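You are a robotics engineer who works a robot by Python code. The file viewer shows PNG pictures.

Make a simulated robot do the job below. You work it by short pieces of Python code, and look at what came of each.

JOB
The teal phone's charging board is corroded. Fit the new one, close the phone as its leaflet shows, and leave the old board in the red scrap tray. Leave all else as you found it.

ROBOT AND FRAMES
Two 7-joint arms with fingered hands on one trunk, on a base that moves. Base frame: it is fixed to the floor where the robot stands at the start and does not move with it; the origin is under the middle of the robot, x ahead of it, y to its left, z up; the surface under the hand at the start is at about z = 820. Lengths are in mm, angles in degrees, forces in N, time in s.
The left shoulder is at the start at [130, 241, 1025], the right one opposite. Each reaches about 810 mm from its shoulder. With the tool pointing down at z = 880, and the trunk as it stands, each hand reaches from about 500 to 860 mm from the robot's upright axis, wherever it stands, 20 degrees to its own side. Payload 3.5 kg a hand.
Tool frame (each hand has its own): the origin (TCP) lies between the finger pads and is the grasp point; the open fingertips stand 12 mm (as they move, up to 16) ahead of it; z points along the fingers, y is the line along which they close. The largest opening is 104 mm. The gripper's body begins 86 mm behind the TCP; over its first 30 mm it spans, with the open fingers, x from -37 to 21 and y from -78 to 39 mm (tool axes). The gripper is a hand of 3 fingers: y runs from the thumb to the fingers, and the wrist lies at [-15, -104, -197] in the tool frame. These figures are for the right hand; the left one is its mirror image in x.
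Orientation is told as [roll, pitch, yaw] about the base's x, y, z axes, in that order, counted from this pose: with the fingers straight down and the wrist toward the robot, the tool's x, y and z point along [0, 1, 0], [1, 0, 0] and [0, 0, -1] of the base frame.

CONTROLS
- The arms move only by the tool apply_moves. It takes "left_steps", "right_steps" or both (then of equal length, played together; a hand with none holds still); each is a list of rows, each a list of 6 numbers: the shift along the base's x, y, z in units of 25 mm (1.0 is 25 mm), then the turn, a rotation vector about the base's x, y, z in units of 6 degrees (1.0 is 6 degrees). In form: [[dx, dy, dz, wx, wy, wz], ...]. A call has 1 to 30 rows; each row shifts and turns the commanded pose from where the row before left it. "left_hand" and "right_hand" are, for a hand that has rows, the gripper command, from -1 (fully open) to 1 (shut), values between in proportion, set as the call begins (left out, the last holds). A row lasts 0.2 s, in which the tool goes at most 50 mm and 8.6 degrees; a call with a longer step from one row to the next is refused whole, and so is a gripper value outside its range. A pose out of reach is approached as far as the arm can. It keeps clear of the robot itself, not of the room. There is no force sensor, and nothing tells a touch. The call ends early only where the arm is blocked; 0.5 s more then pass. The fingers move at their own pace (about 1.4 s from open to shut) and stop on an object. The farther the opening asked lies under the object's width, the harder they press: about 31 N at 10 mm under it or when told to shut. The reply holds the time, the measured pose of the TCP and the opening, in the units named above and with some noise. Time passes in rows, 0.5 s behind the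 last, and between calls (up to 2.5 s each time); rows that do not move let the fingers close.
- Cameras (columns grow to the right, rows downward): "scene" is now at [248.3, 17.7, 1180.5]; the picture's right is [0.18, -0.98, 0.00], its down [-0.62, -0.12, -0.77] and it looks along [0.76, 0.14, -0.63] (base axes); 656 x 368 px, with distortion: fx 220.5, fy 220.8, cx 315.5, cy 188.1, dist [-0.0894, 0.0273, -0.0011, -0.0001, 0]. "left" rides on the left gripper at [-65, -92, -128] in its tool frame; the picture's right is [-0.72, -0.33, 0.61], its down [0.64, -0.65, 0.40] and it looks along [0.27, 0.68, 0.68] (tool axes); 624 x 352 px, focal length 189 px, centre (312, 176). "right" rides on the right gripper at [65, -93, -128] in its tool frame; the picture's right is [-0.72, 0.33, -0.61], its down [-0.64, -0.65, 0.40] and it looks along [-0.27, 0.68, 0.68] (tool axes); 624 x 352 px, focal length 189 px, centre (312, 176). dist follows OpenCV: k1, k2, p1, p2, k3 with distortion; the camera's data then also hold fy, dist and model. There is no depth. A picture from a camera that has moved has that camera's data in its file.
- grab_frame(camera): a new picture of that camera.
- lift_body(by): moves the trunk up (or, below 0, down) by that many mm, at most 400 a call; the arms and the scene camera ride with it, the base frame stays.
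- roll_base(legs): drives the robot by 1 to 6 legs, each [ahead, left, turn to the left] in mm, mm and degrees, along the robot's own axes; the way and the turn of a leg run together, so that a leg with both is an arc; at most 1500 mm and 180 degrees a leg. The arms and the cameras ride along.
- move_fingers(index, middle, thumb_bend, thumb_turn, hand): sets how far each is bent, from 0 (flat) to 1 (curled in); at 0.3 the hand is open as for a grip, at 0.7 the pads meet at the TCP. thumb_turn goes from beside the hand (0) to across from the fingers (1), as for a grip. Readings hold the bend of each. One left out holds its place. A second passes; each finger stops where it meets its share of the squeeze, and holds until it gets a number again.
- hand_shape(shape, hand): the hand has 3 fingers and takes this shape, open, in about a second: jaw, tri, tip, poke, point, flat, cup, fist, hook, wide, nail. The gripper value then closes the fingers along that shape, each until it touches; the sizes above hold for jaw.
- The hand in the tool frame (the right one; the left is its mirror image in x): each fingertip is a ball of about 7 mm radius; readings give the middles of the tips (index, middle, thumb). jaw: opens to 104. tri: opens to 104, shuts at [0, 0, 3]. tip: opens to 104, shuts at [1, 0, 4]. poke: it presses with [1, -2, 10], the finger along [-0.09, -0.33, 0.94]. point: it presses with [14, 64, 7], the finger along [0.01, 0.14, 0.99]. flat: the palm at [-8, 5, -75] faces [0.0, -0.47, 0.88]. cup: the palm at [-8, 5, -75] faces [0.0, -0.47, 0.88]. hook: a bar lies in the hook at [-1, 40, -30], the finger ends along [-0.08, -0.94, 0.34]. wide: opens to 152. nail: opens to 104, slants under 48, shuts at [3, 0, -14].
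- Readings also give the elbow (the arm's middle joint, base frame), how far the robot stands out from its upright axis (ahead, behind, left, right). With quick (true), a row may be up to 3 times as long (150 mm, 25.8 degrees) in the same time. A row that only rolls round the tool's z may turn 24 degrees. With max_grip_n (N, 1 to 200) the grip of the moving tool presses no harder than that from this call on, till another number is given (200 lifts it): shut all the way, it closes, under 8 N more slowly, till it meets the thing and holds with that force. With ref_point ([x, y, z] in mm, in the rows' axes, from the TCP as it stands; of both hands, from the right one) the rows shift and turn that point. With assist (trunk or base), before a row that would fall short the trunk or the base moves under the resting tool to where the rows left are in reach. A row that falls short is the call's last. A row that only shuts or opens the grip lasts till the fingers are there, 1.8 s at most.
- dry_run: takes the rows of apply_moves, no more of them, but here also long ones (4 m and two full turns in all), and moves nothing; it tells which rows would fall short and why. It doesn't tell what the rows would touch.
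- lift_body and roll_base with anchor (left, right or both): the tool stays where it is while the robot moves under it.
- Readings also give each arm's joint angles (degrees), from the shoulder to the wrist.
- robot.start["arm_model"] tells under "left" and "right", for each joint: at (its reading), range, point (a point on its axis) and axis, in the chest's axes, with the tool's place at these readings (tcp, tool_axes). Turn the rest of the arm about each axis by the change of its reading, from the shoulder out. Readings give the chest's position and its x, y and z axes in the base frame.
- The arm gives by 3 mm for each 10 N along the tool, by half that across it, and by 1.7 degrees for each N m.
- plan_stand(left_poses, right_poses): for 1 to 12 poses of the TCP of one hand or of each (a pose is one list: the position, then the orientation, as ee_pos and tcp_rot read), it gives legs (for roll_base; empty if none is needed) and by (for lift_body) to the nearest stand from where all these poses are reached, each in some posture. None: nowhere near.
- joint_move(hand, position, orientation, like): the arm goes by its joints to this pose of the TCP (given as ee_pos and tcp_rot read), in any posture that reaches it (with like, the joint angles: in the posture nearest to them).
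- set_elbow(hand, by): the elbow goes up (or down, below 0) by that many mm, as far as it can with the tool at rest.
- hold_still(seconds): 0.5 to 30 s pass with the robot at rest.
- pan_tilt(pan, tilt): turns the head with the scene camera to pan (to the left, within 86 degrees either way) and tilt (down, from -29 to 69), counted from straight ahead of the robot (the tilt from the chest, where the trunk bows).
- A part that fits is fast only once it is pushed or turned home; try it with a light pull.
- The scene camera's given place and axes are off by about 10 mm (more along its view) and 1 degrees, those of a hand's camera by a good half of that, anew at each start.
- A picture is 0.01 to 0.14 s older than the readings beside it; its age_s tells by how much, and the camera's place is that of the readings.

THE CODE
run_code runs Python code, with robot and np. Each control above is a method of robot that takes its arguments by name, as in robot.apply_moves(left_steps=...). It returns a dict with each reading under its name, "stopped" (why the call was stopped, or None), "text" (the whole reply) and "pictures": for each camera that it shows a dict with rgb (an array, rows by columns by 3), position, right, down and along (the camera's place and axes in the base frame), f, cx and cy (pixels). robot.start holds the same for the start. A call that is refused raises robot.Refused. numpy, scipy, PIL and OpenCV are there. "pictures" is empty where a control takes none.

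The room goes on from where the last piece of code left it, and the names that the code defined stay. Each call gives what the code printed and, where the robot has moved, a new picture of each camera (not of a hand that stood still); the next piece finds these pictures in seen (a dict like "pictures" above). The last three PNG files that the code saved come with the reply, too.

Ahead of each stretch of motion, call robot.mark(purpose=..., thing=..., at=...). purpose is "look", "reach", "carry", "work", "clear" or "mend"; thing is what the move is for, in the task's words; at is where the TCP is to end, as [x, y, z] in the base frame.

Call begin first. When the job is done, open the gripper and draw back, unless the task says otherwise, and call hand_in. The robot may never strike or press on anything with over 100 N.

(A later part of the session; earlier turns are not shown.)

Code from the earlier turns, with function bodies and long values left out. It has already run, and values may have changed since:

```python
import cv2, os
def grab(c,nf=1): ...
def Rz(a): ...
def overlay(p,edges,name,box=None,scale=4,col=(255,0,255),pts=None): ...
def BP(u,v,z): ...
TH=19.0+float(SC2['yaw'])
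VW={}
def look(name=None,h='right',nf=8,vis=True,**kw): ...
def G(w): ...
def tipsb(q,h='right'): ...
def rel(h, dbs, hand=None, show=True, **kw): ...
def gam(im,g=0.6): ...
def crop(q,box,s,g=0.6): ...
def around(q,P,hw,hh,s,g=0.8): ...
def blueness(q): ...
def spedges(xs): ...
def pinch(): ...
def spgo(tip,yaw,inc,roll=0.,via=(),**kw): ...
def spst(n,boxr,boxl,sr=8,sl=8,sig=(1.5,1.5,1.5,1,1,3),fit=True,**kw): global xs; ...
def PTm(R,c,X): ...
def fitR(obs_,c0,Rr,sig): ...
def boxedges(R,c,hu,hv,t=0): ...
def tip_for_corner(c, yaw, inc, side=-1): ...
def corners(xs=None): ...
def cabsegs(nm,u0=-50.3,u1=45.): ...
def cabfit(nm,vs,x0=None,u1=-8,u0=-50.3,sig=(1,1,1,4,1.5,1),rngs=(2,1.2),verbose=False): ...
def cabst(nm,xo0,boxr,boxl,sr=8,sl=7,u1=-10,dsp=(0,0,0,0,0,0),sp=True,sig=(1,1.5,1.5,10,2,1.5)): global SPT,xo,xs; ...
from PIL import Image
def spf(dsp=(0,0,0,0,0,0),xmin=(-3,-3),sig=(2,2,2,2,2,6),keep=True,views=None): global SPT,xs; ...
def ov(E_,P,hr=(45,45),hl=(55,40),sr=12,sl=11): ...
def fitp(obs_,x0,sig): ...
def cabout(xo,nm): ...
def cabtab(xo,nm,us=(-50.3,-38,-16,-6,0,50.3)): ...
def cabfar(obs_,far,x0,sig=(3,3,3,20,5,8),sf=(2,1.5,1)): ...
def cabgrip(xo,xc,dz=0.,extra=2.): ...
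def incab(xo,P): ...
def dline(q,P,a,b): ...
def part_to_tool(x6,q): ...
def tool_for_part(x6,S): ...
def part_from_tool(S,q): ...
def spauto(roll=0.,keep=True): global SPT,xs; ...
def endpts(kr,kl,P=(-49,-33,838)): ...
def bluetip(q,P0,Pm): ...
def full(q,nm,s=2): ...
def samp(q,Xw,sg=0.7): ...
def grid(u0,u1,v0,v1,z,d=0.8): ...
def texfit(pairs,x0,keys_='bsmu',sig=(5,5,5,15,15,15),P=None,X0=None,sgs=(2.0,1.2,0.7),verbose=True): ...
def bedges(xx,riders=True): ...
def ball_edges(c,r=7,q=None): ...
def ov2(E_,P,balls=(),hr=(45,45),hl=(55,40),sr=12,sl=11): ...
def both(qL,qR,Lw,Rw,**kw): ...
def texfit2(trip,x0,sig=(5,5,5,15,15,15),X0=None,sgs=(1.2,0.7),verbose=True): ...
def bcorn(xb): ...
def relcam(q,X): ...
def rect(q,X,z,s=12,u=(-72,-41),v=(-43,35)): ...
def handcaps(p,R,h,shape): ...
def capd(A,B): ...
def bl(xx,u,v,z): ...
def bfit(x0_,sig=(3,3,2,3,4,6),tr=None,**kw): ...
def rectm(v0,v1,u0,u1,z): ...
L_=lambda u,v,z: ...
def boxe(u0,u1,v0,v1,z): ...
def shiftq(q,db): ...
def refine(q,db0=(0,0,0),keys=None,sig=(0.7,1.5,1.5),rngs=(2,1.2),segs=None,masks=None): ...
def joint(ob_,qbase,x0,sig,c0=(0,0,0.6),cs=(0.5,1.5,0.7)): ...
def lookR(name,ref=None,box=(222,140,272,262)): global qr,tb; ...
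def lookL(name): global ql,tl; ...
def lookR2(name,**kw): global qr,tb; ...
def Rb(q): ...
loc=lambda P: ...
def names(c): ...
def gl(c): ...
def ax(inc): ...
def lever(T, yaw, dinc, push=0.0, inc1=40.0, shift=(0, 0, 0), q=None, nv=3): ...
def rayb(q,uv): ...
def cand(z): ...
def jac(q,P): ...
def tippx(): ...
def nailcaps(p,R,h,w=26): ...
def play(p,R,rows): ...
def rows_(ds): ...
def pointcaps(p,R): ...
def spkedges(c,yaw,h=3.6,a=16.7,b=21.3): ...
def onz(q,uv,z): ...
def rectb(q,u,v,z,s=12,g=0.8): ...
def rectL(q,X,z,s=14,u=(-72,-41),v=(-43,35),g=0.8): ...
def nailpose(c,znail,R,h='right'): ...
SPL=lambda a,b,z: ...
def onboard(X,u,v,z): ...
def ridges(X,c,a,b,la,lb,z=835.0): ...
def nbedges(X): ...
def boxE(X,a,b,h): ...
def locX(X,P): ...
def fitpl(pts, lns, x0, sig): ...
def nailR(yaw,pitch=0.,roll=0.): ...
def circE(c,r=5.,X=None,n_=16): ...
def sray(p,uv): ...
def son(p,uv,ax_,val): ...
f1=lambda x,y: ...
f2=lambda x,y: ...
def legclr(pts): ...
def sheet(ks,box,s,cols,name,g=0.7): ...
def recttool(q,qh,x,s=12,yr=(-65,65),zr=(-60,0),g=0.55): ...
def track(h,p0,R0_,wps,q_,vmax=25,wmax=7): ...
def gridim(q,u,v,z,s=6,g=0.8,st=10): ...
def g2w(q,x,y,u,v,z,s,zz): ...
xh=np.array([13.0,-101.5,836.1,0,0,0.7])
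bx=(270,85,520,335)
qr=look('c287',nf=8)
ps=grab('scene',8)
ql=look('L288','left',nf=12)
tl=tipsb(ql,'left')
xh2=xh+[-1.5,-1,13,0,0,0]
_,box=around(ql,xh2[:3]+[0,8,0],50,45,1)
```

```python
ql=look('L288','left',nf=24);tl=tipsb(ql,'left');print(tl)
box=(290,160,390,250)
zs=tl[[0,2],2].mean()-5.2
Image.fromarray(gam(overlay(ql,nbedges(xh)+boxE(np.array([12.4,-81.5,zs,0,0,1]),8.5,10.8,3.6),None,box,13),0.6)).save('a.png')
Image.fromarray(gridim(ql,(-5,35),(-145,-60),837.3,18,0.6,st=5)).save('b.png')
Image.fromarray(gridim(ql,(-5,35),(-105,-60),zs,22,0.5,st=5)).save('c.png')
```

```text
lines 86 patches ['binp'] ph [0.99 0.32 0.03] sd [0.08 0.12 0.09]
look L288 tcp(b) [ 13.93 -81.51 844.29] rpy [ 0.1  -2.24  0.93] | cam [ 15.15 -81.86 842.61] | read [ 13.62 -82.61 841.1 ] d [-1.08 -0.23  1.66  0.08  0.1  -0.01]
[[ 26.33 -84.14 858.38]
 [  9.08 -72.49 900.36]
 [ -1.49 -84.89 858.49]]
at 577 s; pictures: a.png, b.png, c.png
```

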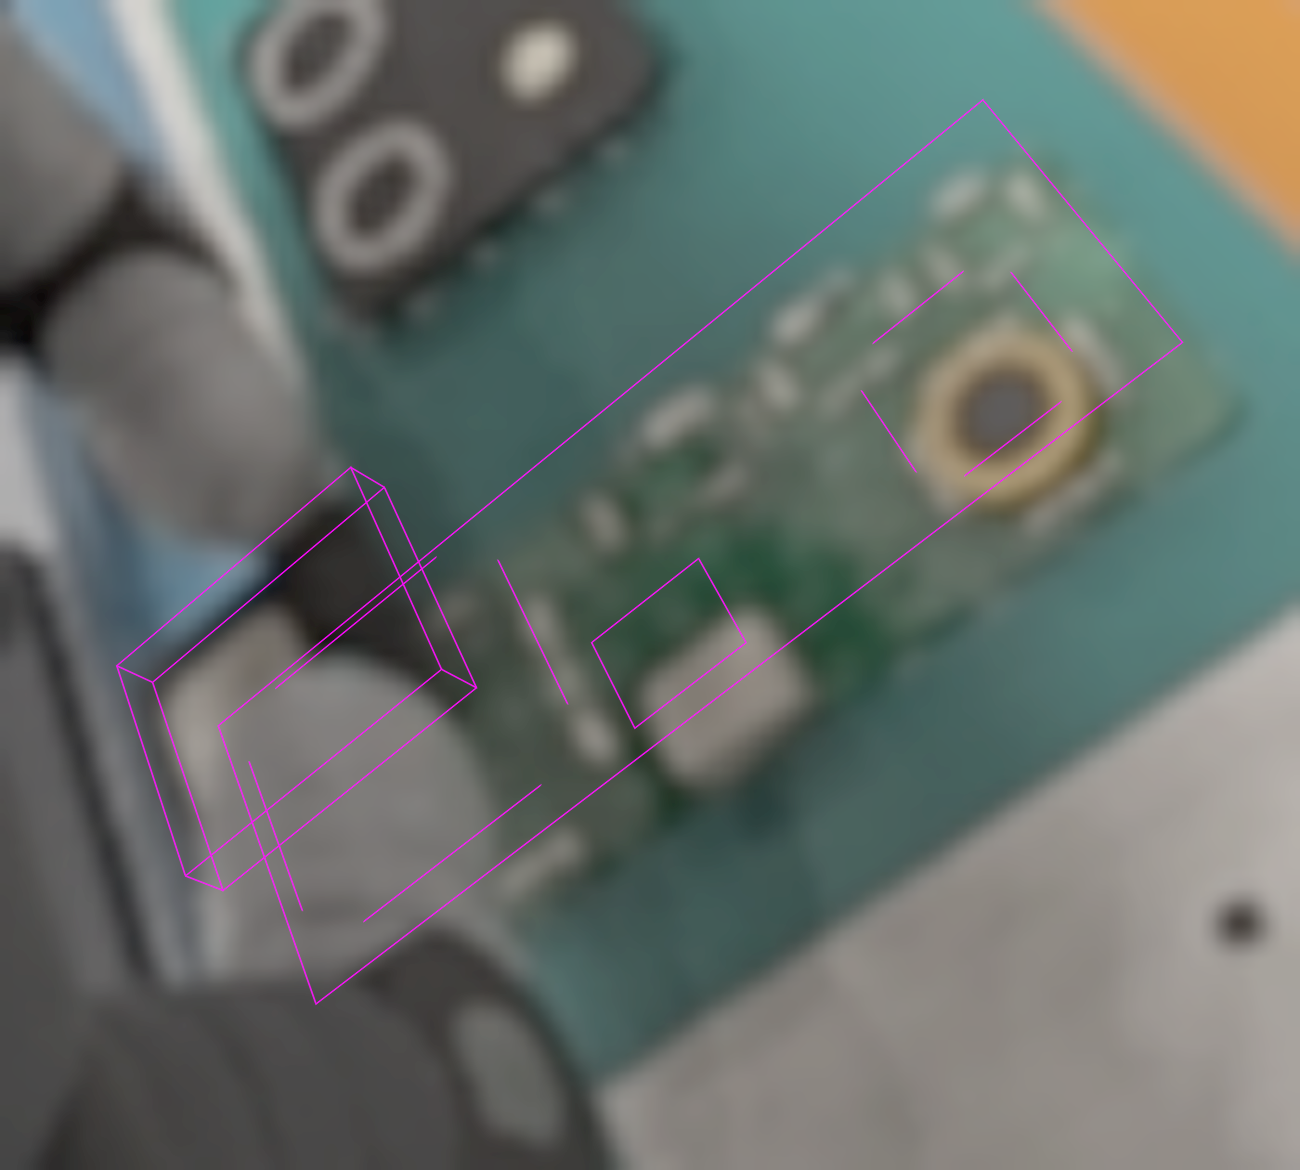

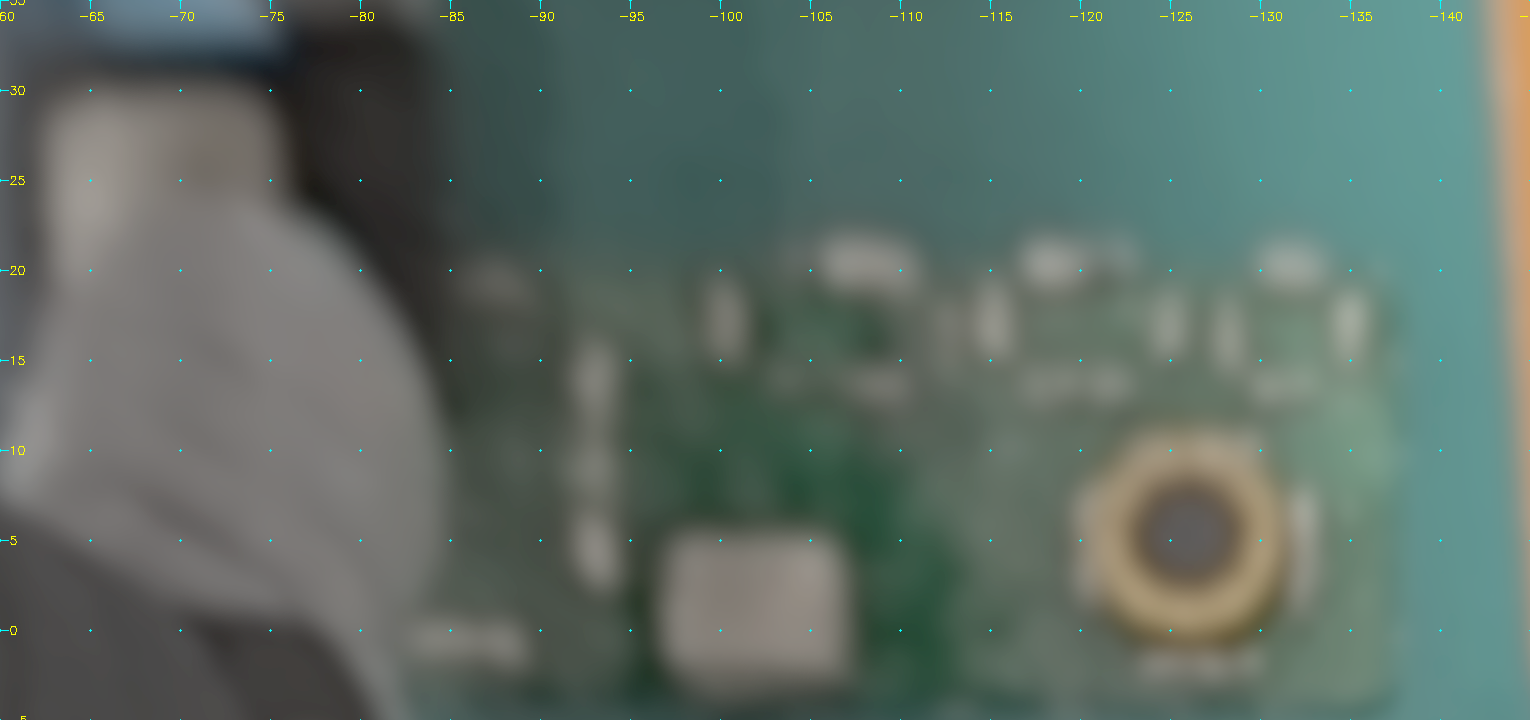

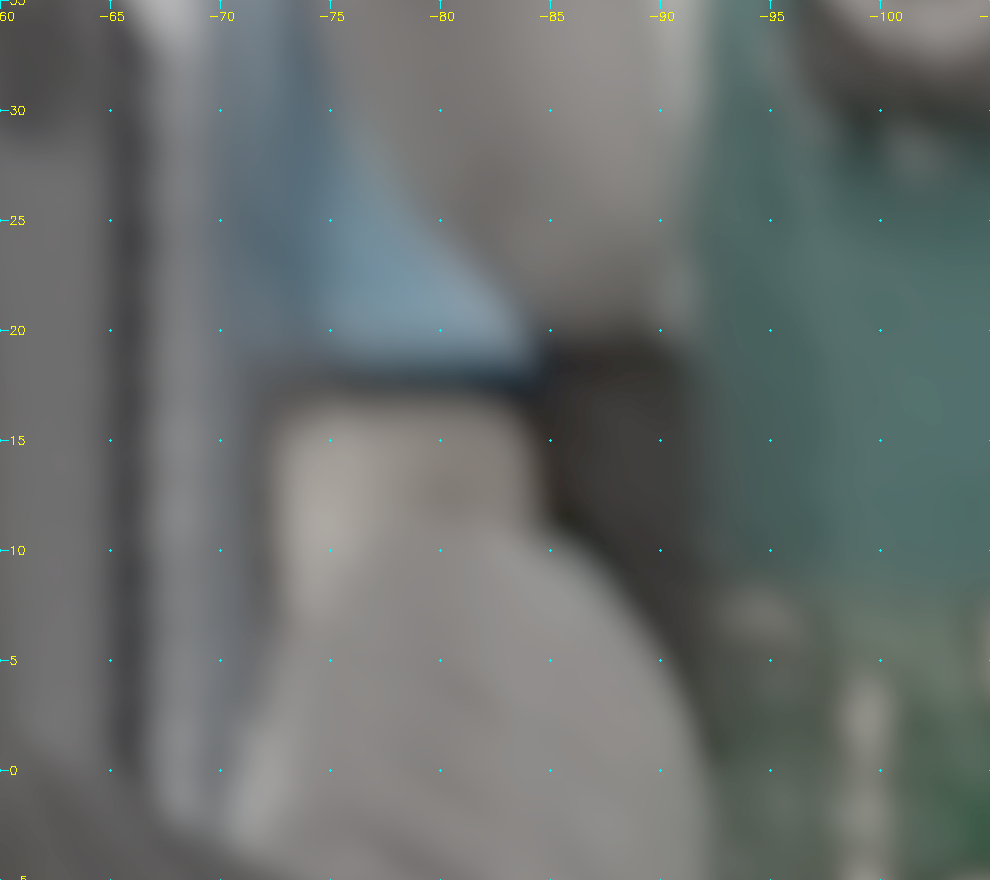

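```python
robot.mark(purpose='mend',thing='speaker',at=[float(v) for v in ql['tcp']+Rz(TH)@np.array([-3.1,-1.4,-11])])
rel('left',[(-1.5,-0.7,-2.5,0,0,-0.4),(-1.6,-0.7,-3.7,0,0,-0.4),(0,0,-2.3)])
ql=look('L289','left',nf=24);tl=tipsb(ql,'left');print(tl)
zs=tl[[0,2],2].mean()-7.5;print(zs)
Image.fromarray(np.vstack([gridim(ql,(-5,30),(-140,-60),837.5,18,0.55,st=5),gridim(ql,(-5,30),(-140,-60),zs,18,0.55,st=5)])).save('b.png')
```

```text
t 577.4 stop None [ 10.55 -82.92 834.1 ] [0.0, -2.3, 19.5] w 12.5 [[-2.8, 12.9, -13.6], [9.2, -2.5, -56.2], [-3.1, -14.9, -14.8]]
   lines 91 patches ['bmod', 'binp'] ph [1.18 0.45 0.11] sd [0.07 0.09 0.09]
look L289 tcp(b) [ 10.84 -82.11 836.75] rpy [ 0.17 -2.31  0.15] | cam [ 11.26 -83.38 835.49] | read [ 10.55 -82.92 834.1 ] d [-0.56  0.84  1.24  0.07  0.08  0.06]
[[ 23.19 -84.92 850.85]
 [  6.05 -73.09 892.83]
 [ -4.63 -85.3  850.93]]
843.3928688932015
at 577 s; pictures: scene, left, b.png
```

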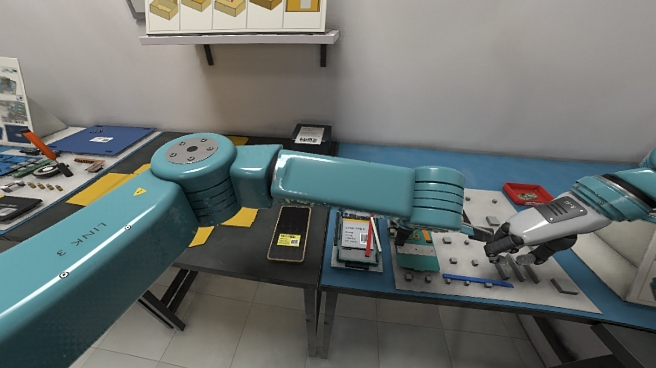

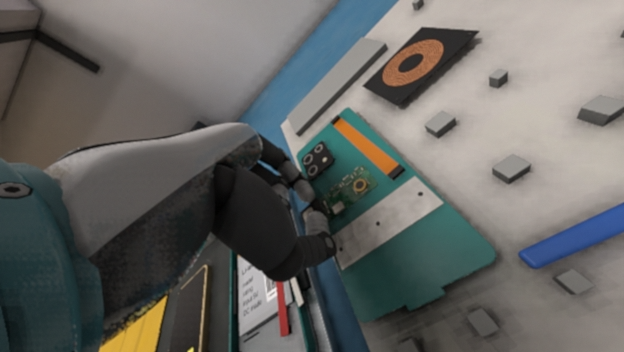

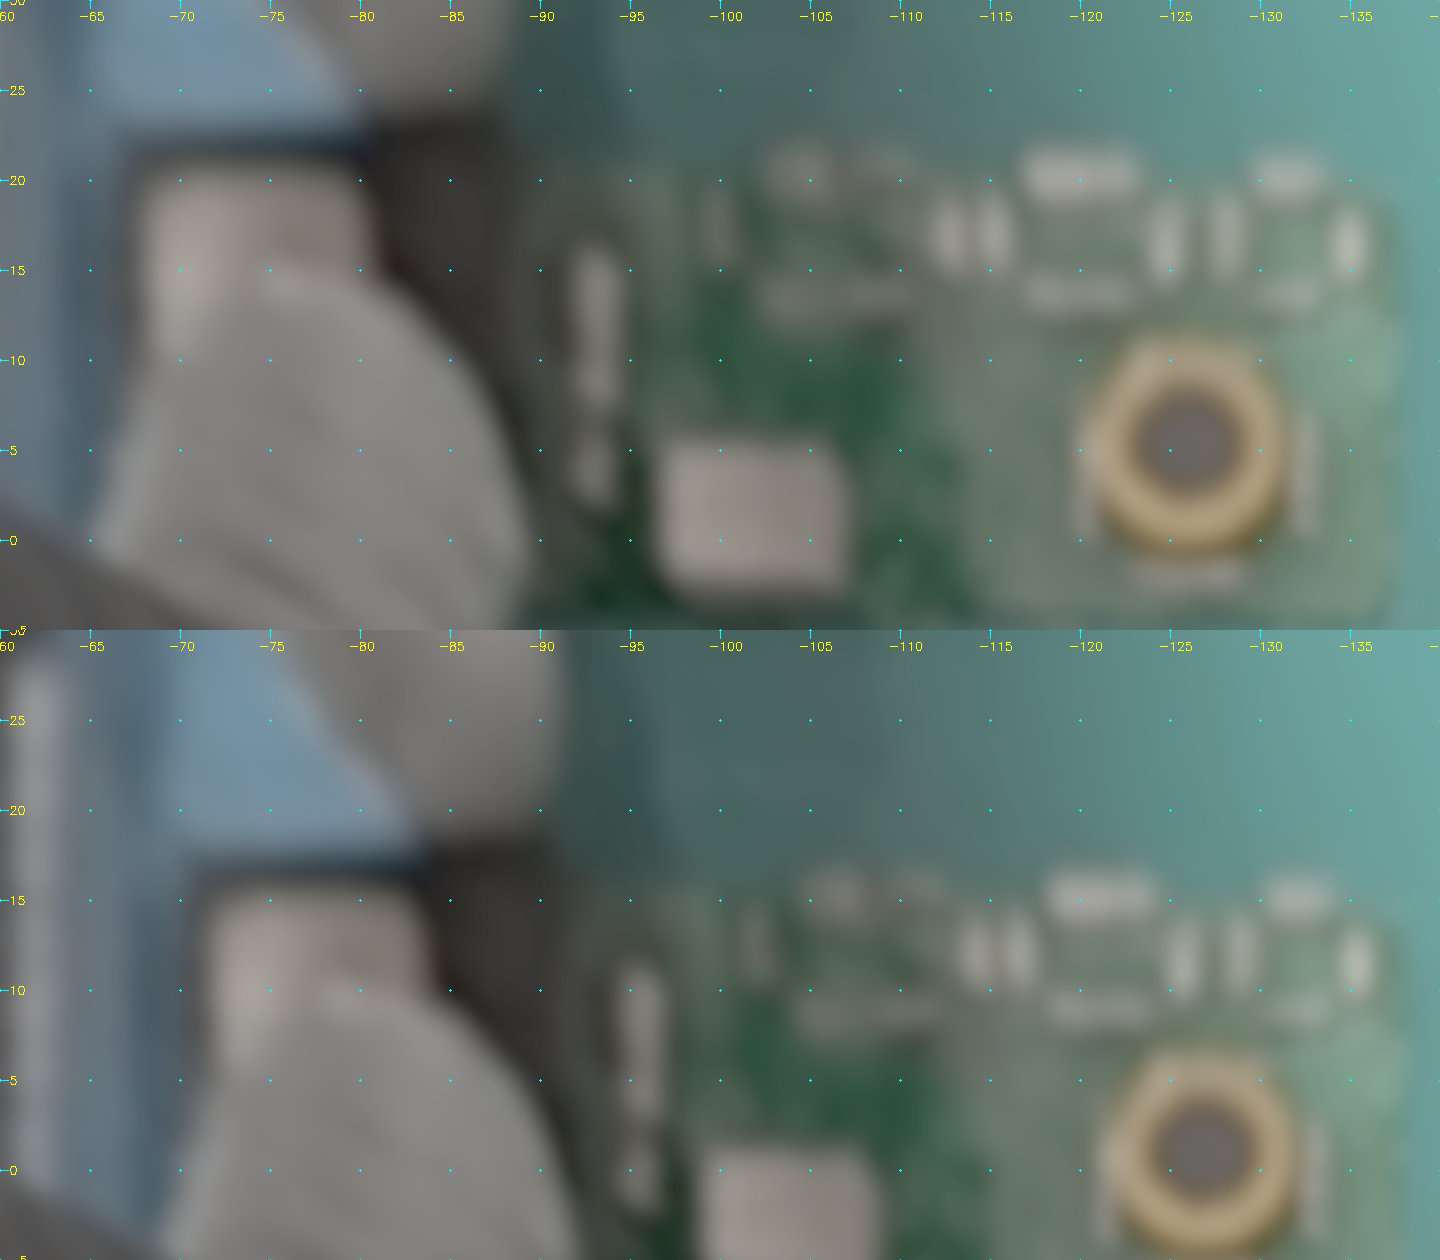

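```python
rel('left',[(0,-0.85,-1.0),(0,0,-1.2),(0,0,-0.8)])
ql=look('L290','left',nf=24);tl=tipsb(ql,'left');print(tl)
zs=tl[[0,2],2].mean()-7.5;print(zs)
Image.fromarray(np.vstack([gridim(ql,(-5,30),(-140,-60),837.5,18,0.55,st=5),gridim(ql,(-5,30),(-140,-60),zs,18,0.55,st=5)])).save('b.png')
```

```text
t 578.3 stop None [ 10.76 -84.15 831.2 ] [0.1, -2.3, 19.4] w 12.5 [[-2.8, 12.9, -13.6], [9.2, -2.5, -56.2], [-3.1, -14.9, -14.8]]
   lines 84 patches ['bmod', 'binp'] ph [1.16 0.28 0.05] sd [0.07 0.09 0.09]
look L290 tcp(b) [ 10.62 -84.6  833.4 ] rpy [ 0.11 -2.28  0.12] | cam [ 11.32 -84.83 831.52] | read [ 10.76 -84.15 831.2 ] d [-0.57 -0.1   1.91  0.05  0.08 -0.01]
[[ 22.97 -87.4  847.49]
 [  5.87 -75.52 889.47]
 [ -4.85 -87.76 847.59]]
840.0412796382011
at 578 s; pictures: scene, left, b.png
```

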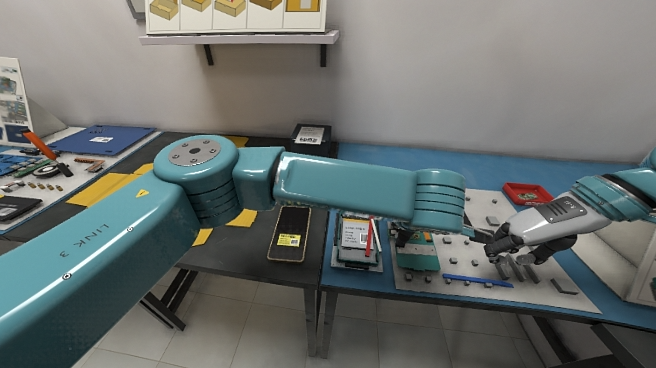

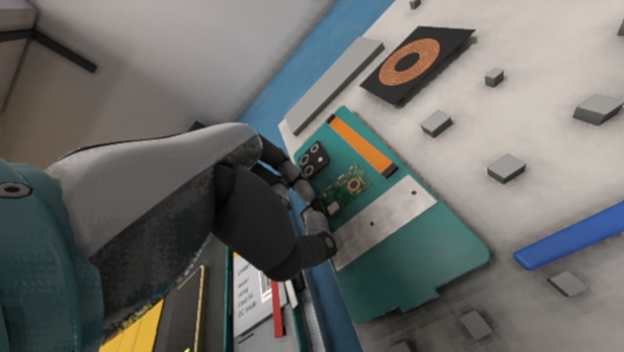

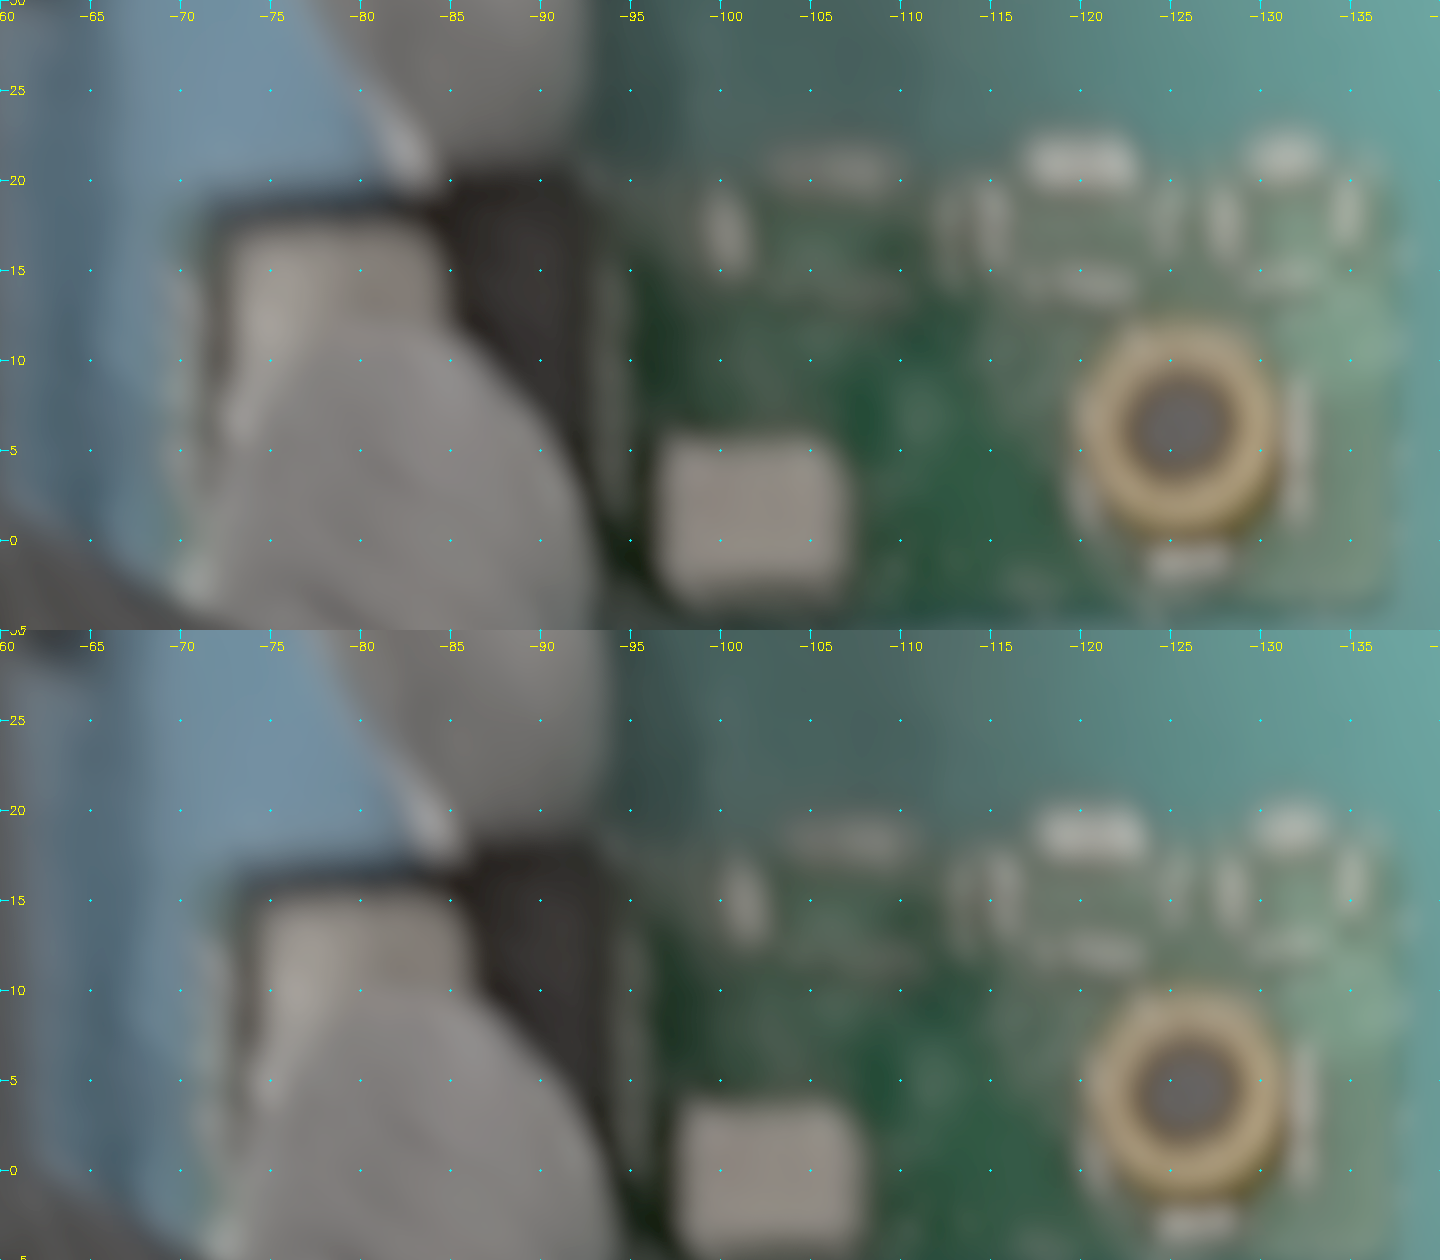

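```python
rel('left',[(0,0.5,0.5),(0,0.4,0),(0,0,-0.5)],show=False)
rel('left',[(0,0,0)],hand=G(21))
ql=look('L291','left',nf=24);tl=tipsb(ql,'left');print(tl)
Image.fromarray(np.vstack([gridim(ql,(-5,30),(-140,-60),837.5,18,0.55,st=5),gridim(VW['L286'],(-1,34),(-140,-60),837.5,18,0.55,st=5)])).save('b.png')
```

```text
t 580.4 stop None [ 10.47 -84.05 829.8 ] [0.1, -2.3, 19.4] w 20.9 [[-2.1, 17.8, -13.1], [9.2, -3.6, -49.8], [-3.2, -19.0, -13.9]]
   lines 86 patches ['bmod', 'binp'] ph [1.33 0.19 0.02] sd [0.07 0.09 0.08]
look L291 tcp(b) [  9.56 -83.78 832.31] rpy [ 0.08 -2.25  0.09] | cam [ 11.16 -85.2  830.11] | read [ 10.47 -84.05 829.8 ] d [-1.78  0.65  2.19  0.04  0.05  0.06]
[[ 26.83 -85.88 846.09]
 [  3.99 -74.66 881.94]
 [ -9.97 -87.03 845.44]]
at 580 s; pictures: scene, left, b.png
```

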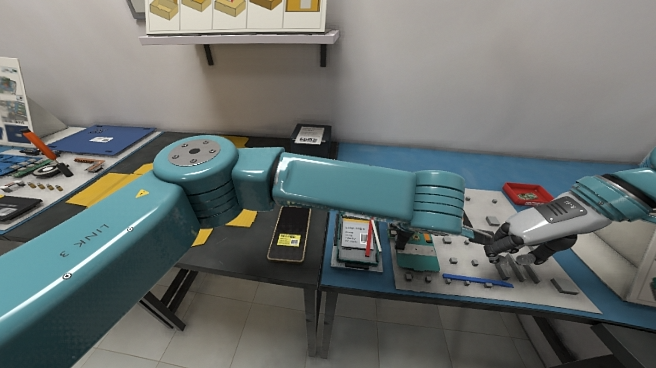

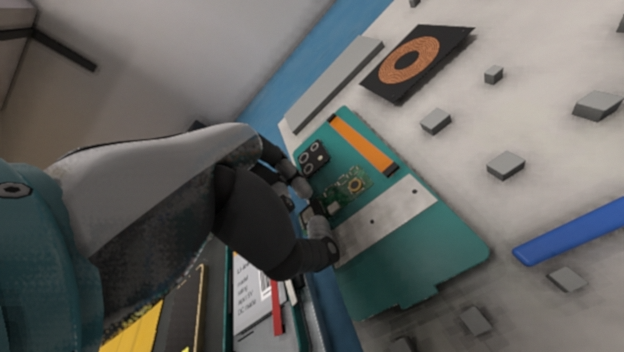

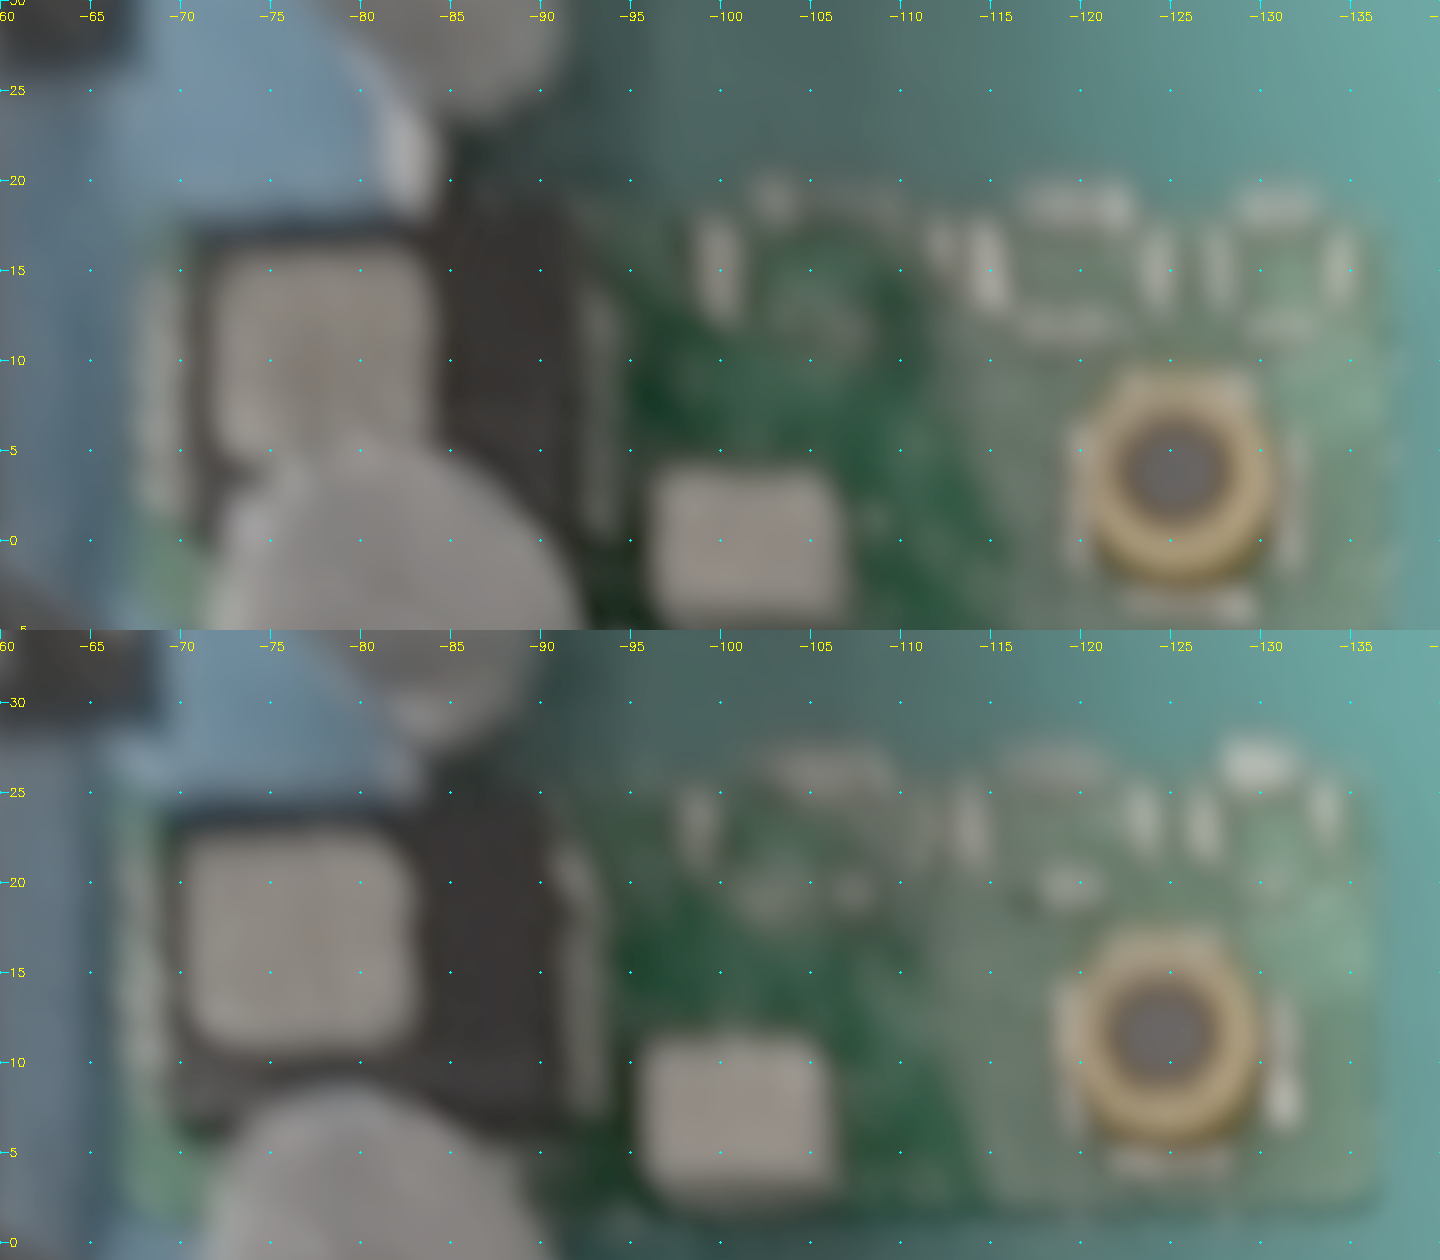

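```python
robot.mark(purpose='reach',thing='new charging board',at=[float(v) for v in BP(1.5,-99.5,829)])
rel('left',[(0,0,2.5),(0,-1,3)],show=False)
rel('left',[(-3,-6,0.5,0,-0.8,0),(-3.5,-6,0,0,-0.9,0),(-1.2,-2.6,-1)],hand=G(12))
ql=look('L292','left',nf=24);tl=tipsb(ql,'left');print(tl)
Image.fromarray(gridim(ql,(-25,35),(-140,-60),839.3,18,0.55,st=5)).save('b.png')
```

```text
t 582.4 stop None [  2.98 -99.13 835.4 ] [-0.3, -4.0, 19.3] w 13.7 [[-2.7, 14.6, -13.2], [9.1, -4.0, -48.5], [-3.2, -15.4, -15.0]]
   lines 96 patches ['bmod', 'binp'] ph [ 1.26 -0.14 -0.09] sd [0.09 0.11 0.08]
look L292 tcp(b) [  2.95 -99.26 837.07] rpy [-0.22 -3.85  0.09] | cam [   3.27 -100.57  836.82] | read [  2.98 -99.13 835.4 ] d [-0.68  0.96  0.15  0.07  0.01  0.02]
[[  16.63 -101.88  851.23]
 [  -4.31  -89.98  885.16]
 [ -13.42 -102.42  851.02]]
at 582 s; pictures: scene, left, b.png
```

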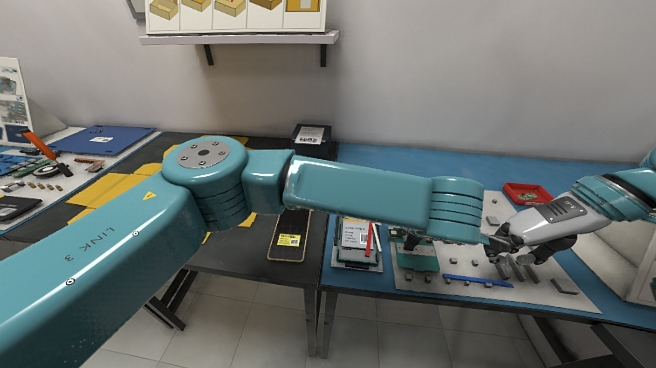

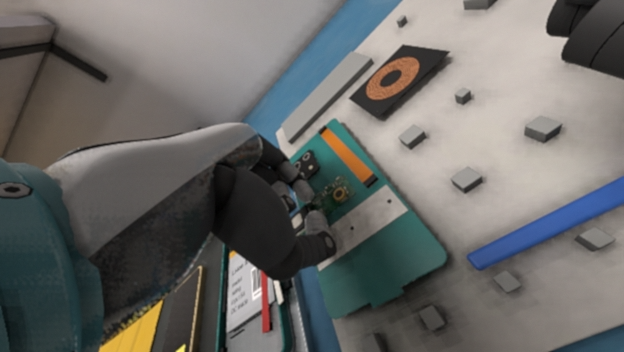

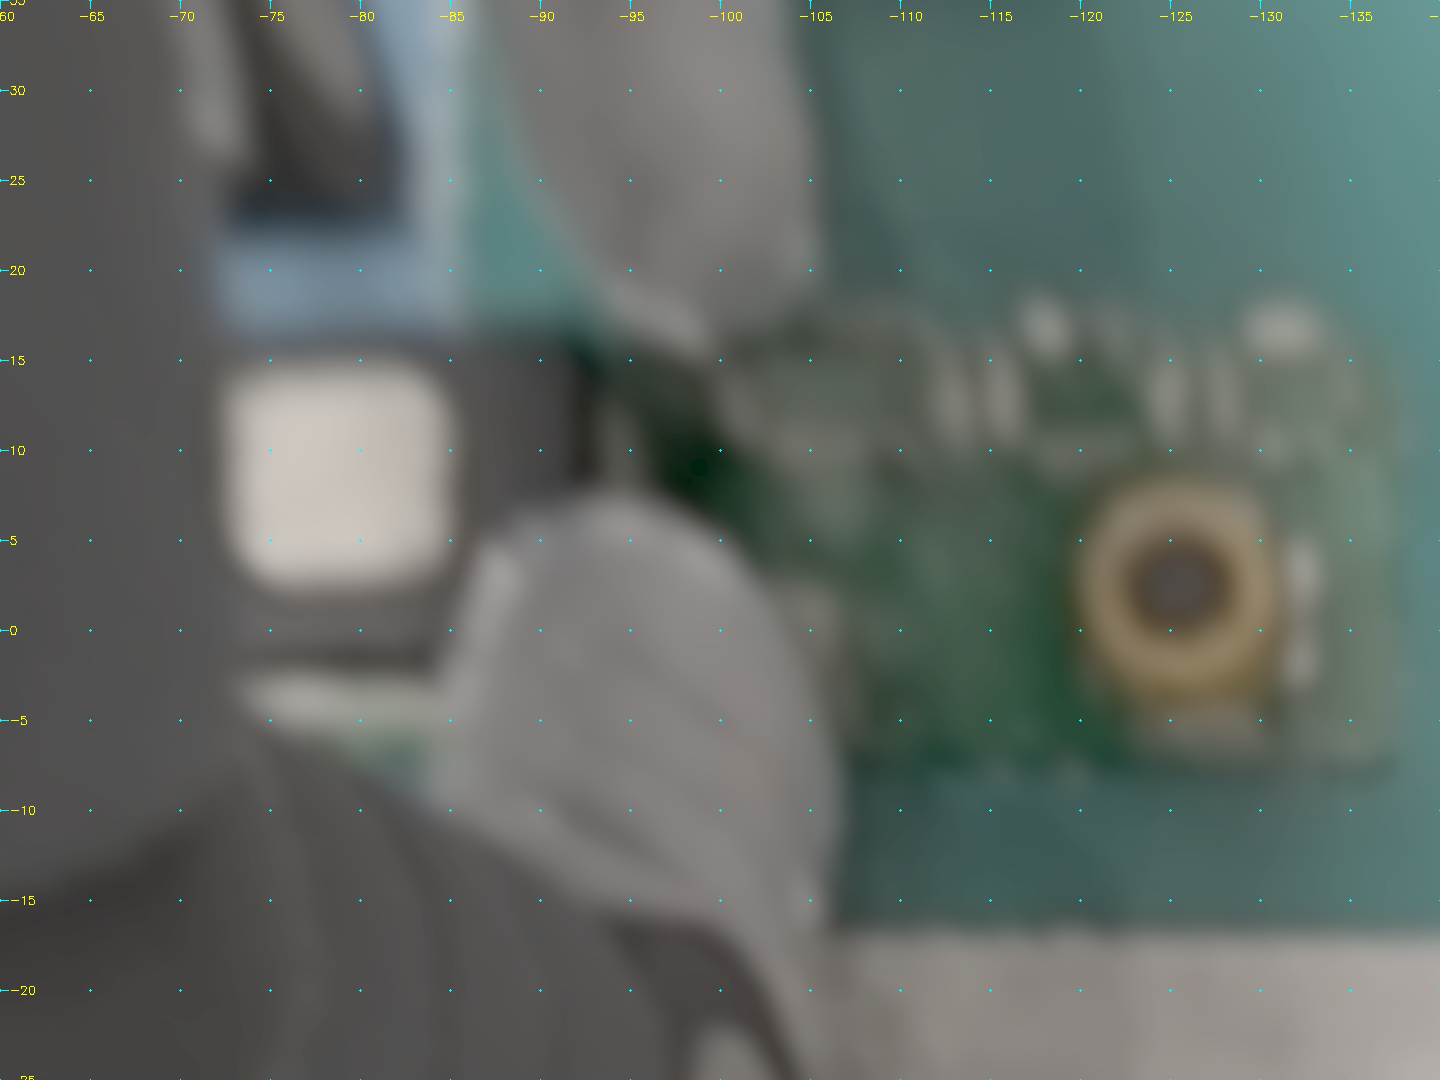

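```python
rel('left',[(-0.4,0,-2.5),(-0.2,0,-3.2),(0,0,-1.7)])
ql=look('L293','left',nf=16);tl=tipsb(ql,'left');print(tl)
Image.fromarray(gridim(ql,(-25,35),(-140,-60),839.3,14,0.55,st=5)).save('a.png')
```

```text
t 583.4 stop None [  3.89 -99.87 830.  ] [-0.3, -4.0, 19.3] w 12.6 [[-2.7, 14.6, -13.2], [9.1, -3.8, -47.1], [-2.4, -14.6, -14.0]]
   lines 91 patches ['bmod', 'binp'] ph [ 1.39  0.04 -0.02] sd [0.08 0.1  0.08]
look L293 tcp(b) [   3.37 -100.2   831.59] rpy [-0.17 -3.87  0.05] | cam [   4.44 -101.63  829.62] | read [  3.89 -99.87 830.  ] d [-1.43  0.82  1.86  0.07  0.    0.03]
[[  17.05 -102.85  845.75]
 [  -3.61  -90.97  878.29]
 [ -12.14 -102.57  844.58]]
at 584 s; pictures: scene, left, a.png
```

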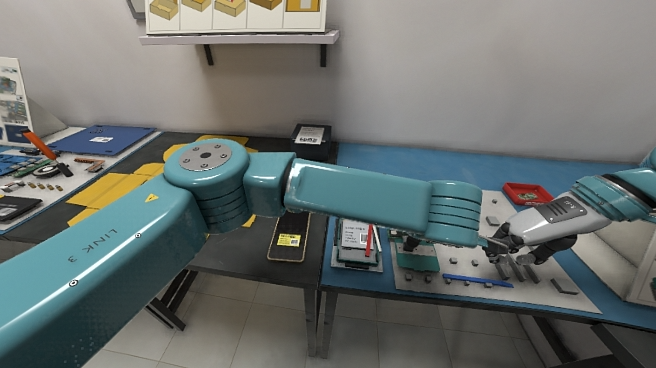

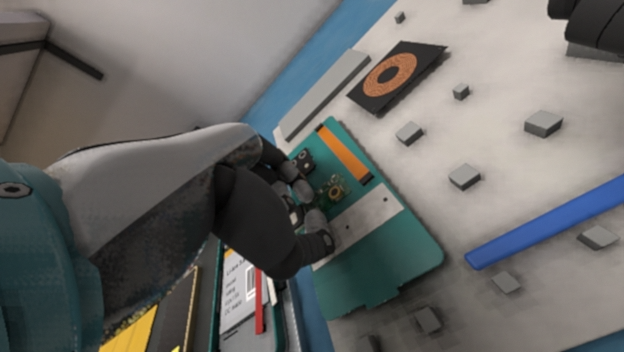

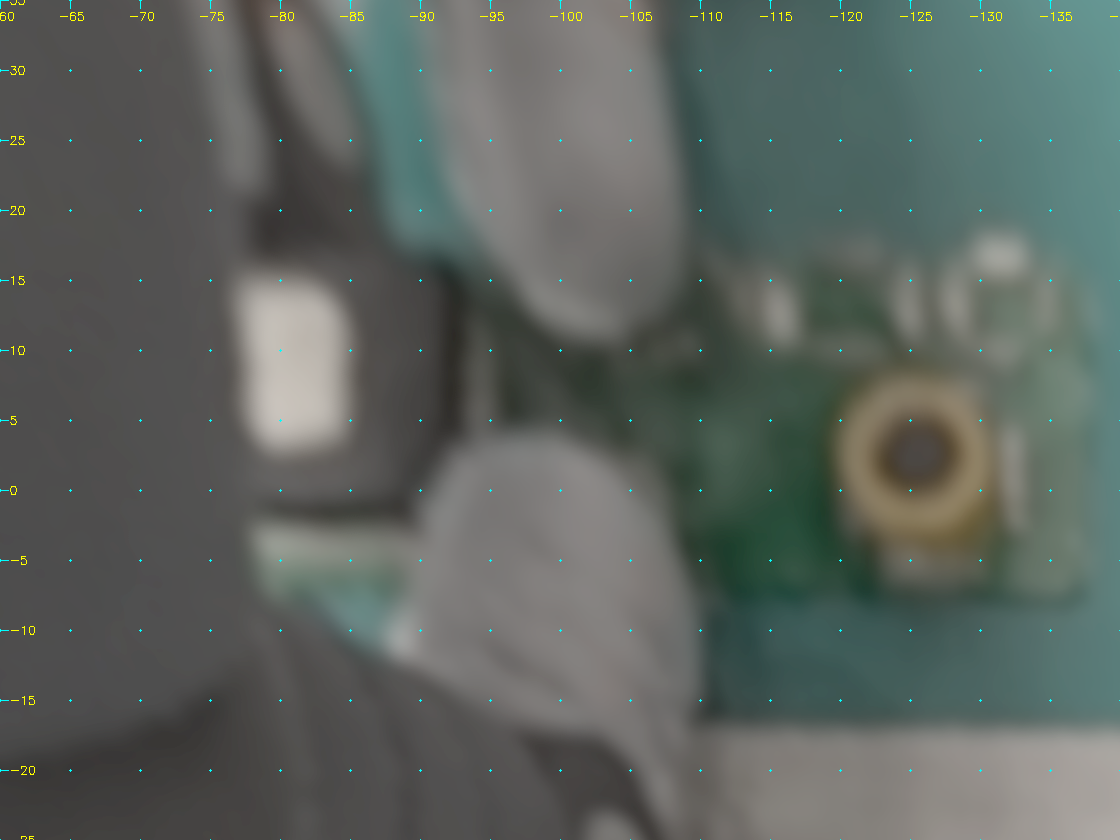

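```python
rel('left',[(-0.6,0,0)],hand=1,max_grip_n=6)
rel('left',[(0,0,0)])
ql=look('L294','left',nf=16);tl=tipsb(ql,'left');print(tl)
Image.fromarray(gridim(ql,(-25,35),(-140,-60),839.3,14,0.55,st=5)).save('a.png')
```

```text
t 584.4 stop None [  2.95 -99.22 829.9 ] [-0.4, -4.0, 19.3] w 3.5 [[-4.1, 4.6, -13.9], [9.1, -3.8, -47.1], [-3.1, -13.3, -14.7]]
t 585.2 stop None [  2.51 -99.28 829.7 ] [-0.4, -4.0, 19.3] w 2.5 [[-4.1, 6.1, -14.4], [9.5, -3.8, -54.3], [-2.9, -12.3, -15.2]]
   lines 92 patches ['bmod', 'binp'] ph [1.15 0.18 0.  ] sd [0.09 0.11 0.08]
look L294 tcp(b) [  1.75 -99.23 831.31] rpy [-0.22 -3.9   0.11] | cam [  2.38 -99.97 830.62] | read [  2.51 -99.28 829.7 ] d [-0.78  0.32  0.6   0.08  0.03  0.  ]
[[   6.86 -103.27  846.11]
 [  -5.75  -89.54  885.19]
 [ -11.55 -102.1   845.65]]
at 585 s; pictures: scene, left, a.png
```

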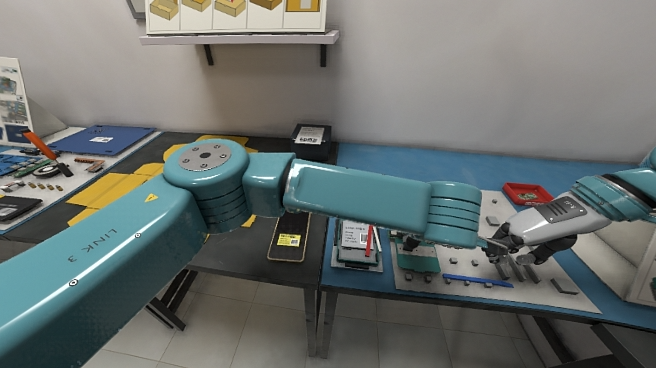

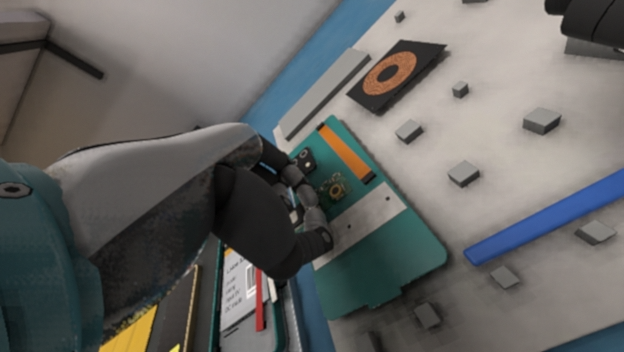

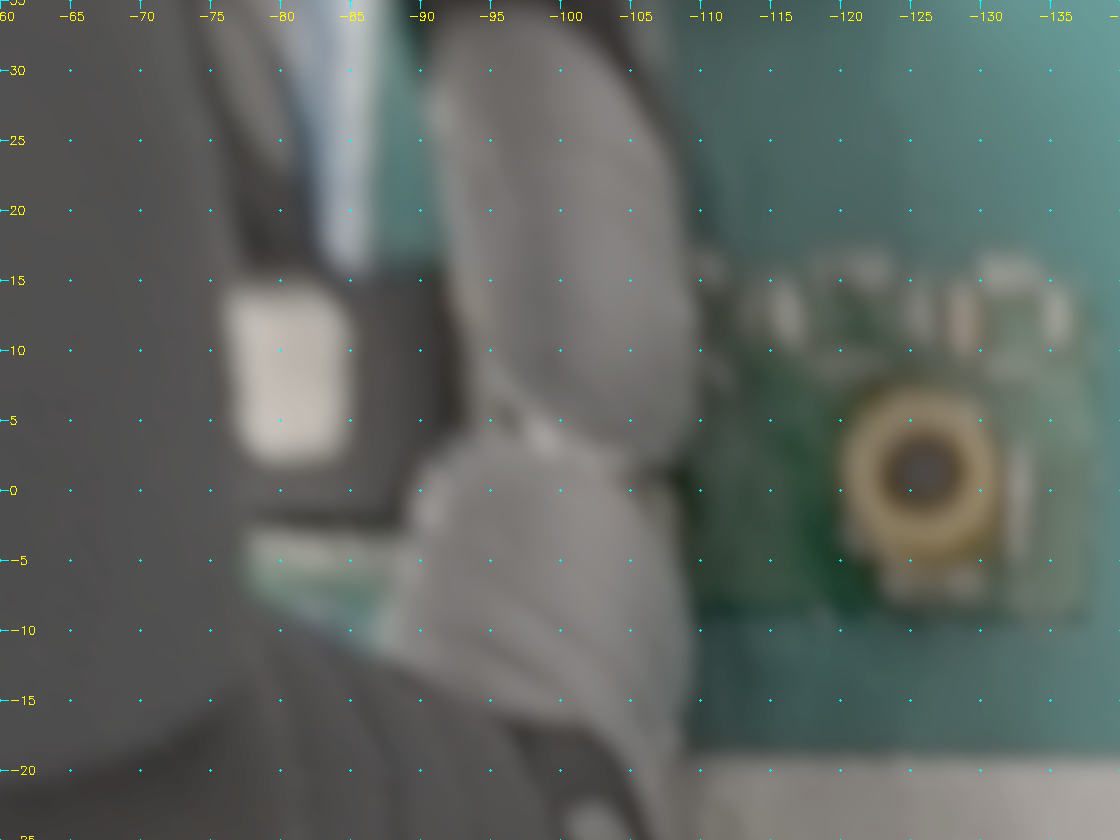

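```python
robot.mark(purpose='carry',thing='new charging board',at=[float(v) for v in BP(-55,60,862)])
qg=ql
rel('left',[(0,0,1.5),(0,0,2.5),(0,0,3),(0,0,3)],max_grip_n=5)
ql=look('L295','left',nf=16);tl=tipsb(ql,'left');print(tl)
bx=(280,150,370,240)
Image.fromarray(np.hstack([crop(qg,bx,9,0.55),crop(ql,bx,9,0.55)])).save('a.png')
```

```text
t 586.3 stop None [  0.86 -99.44 837.7 ] [-0.4, -4.0, 19.3] w 2.3 [[-4.1, 6.1, -14.4], [8.9, -2.4, -57.8], [-1.6, -12.5, -14.3]]
   lines 89 patches ['bmod', 'binp'] ph [ 1.34 -0.21 -0.11] sd [0.08 0.14 0.09]
look L295 tcp(b) [  1.76 -99.61 839.74] rpy [-0.2  -3.76  0.12] | cam [   2.22 -100.84  837.27] | read [  0.86 -99.44 837.7 ] d [-0.85  0.72  2.25  0.09 -0.06  0.08]
[[   6.91 -103.65  854.52]
 [  -4.44  -90.52  897.22]
 [ -11.65 -101.19  853.19]]
at 586 s; pictures: scene, left, a.png
```

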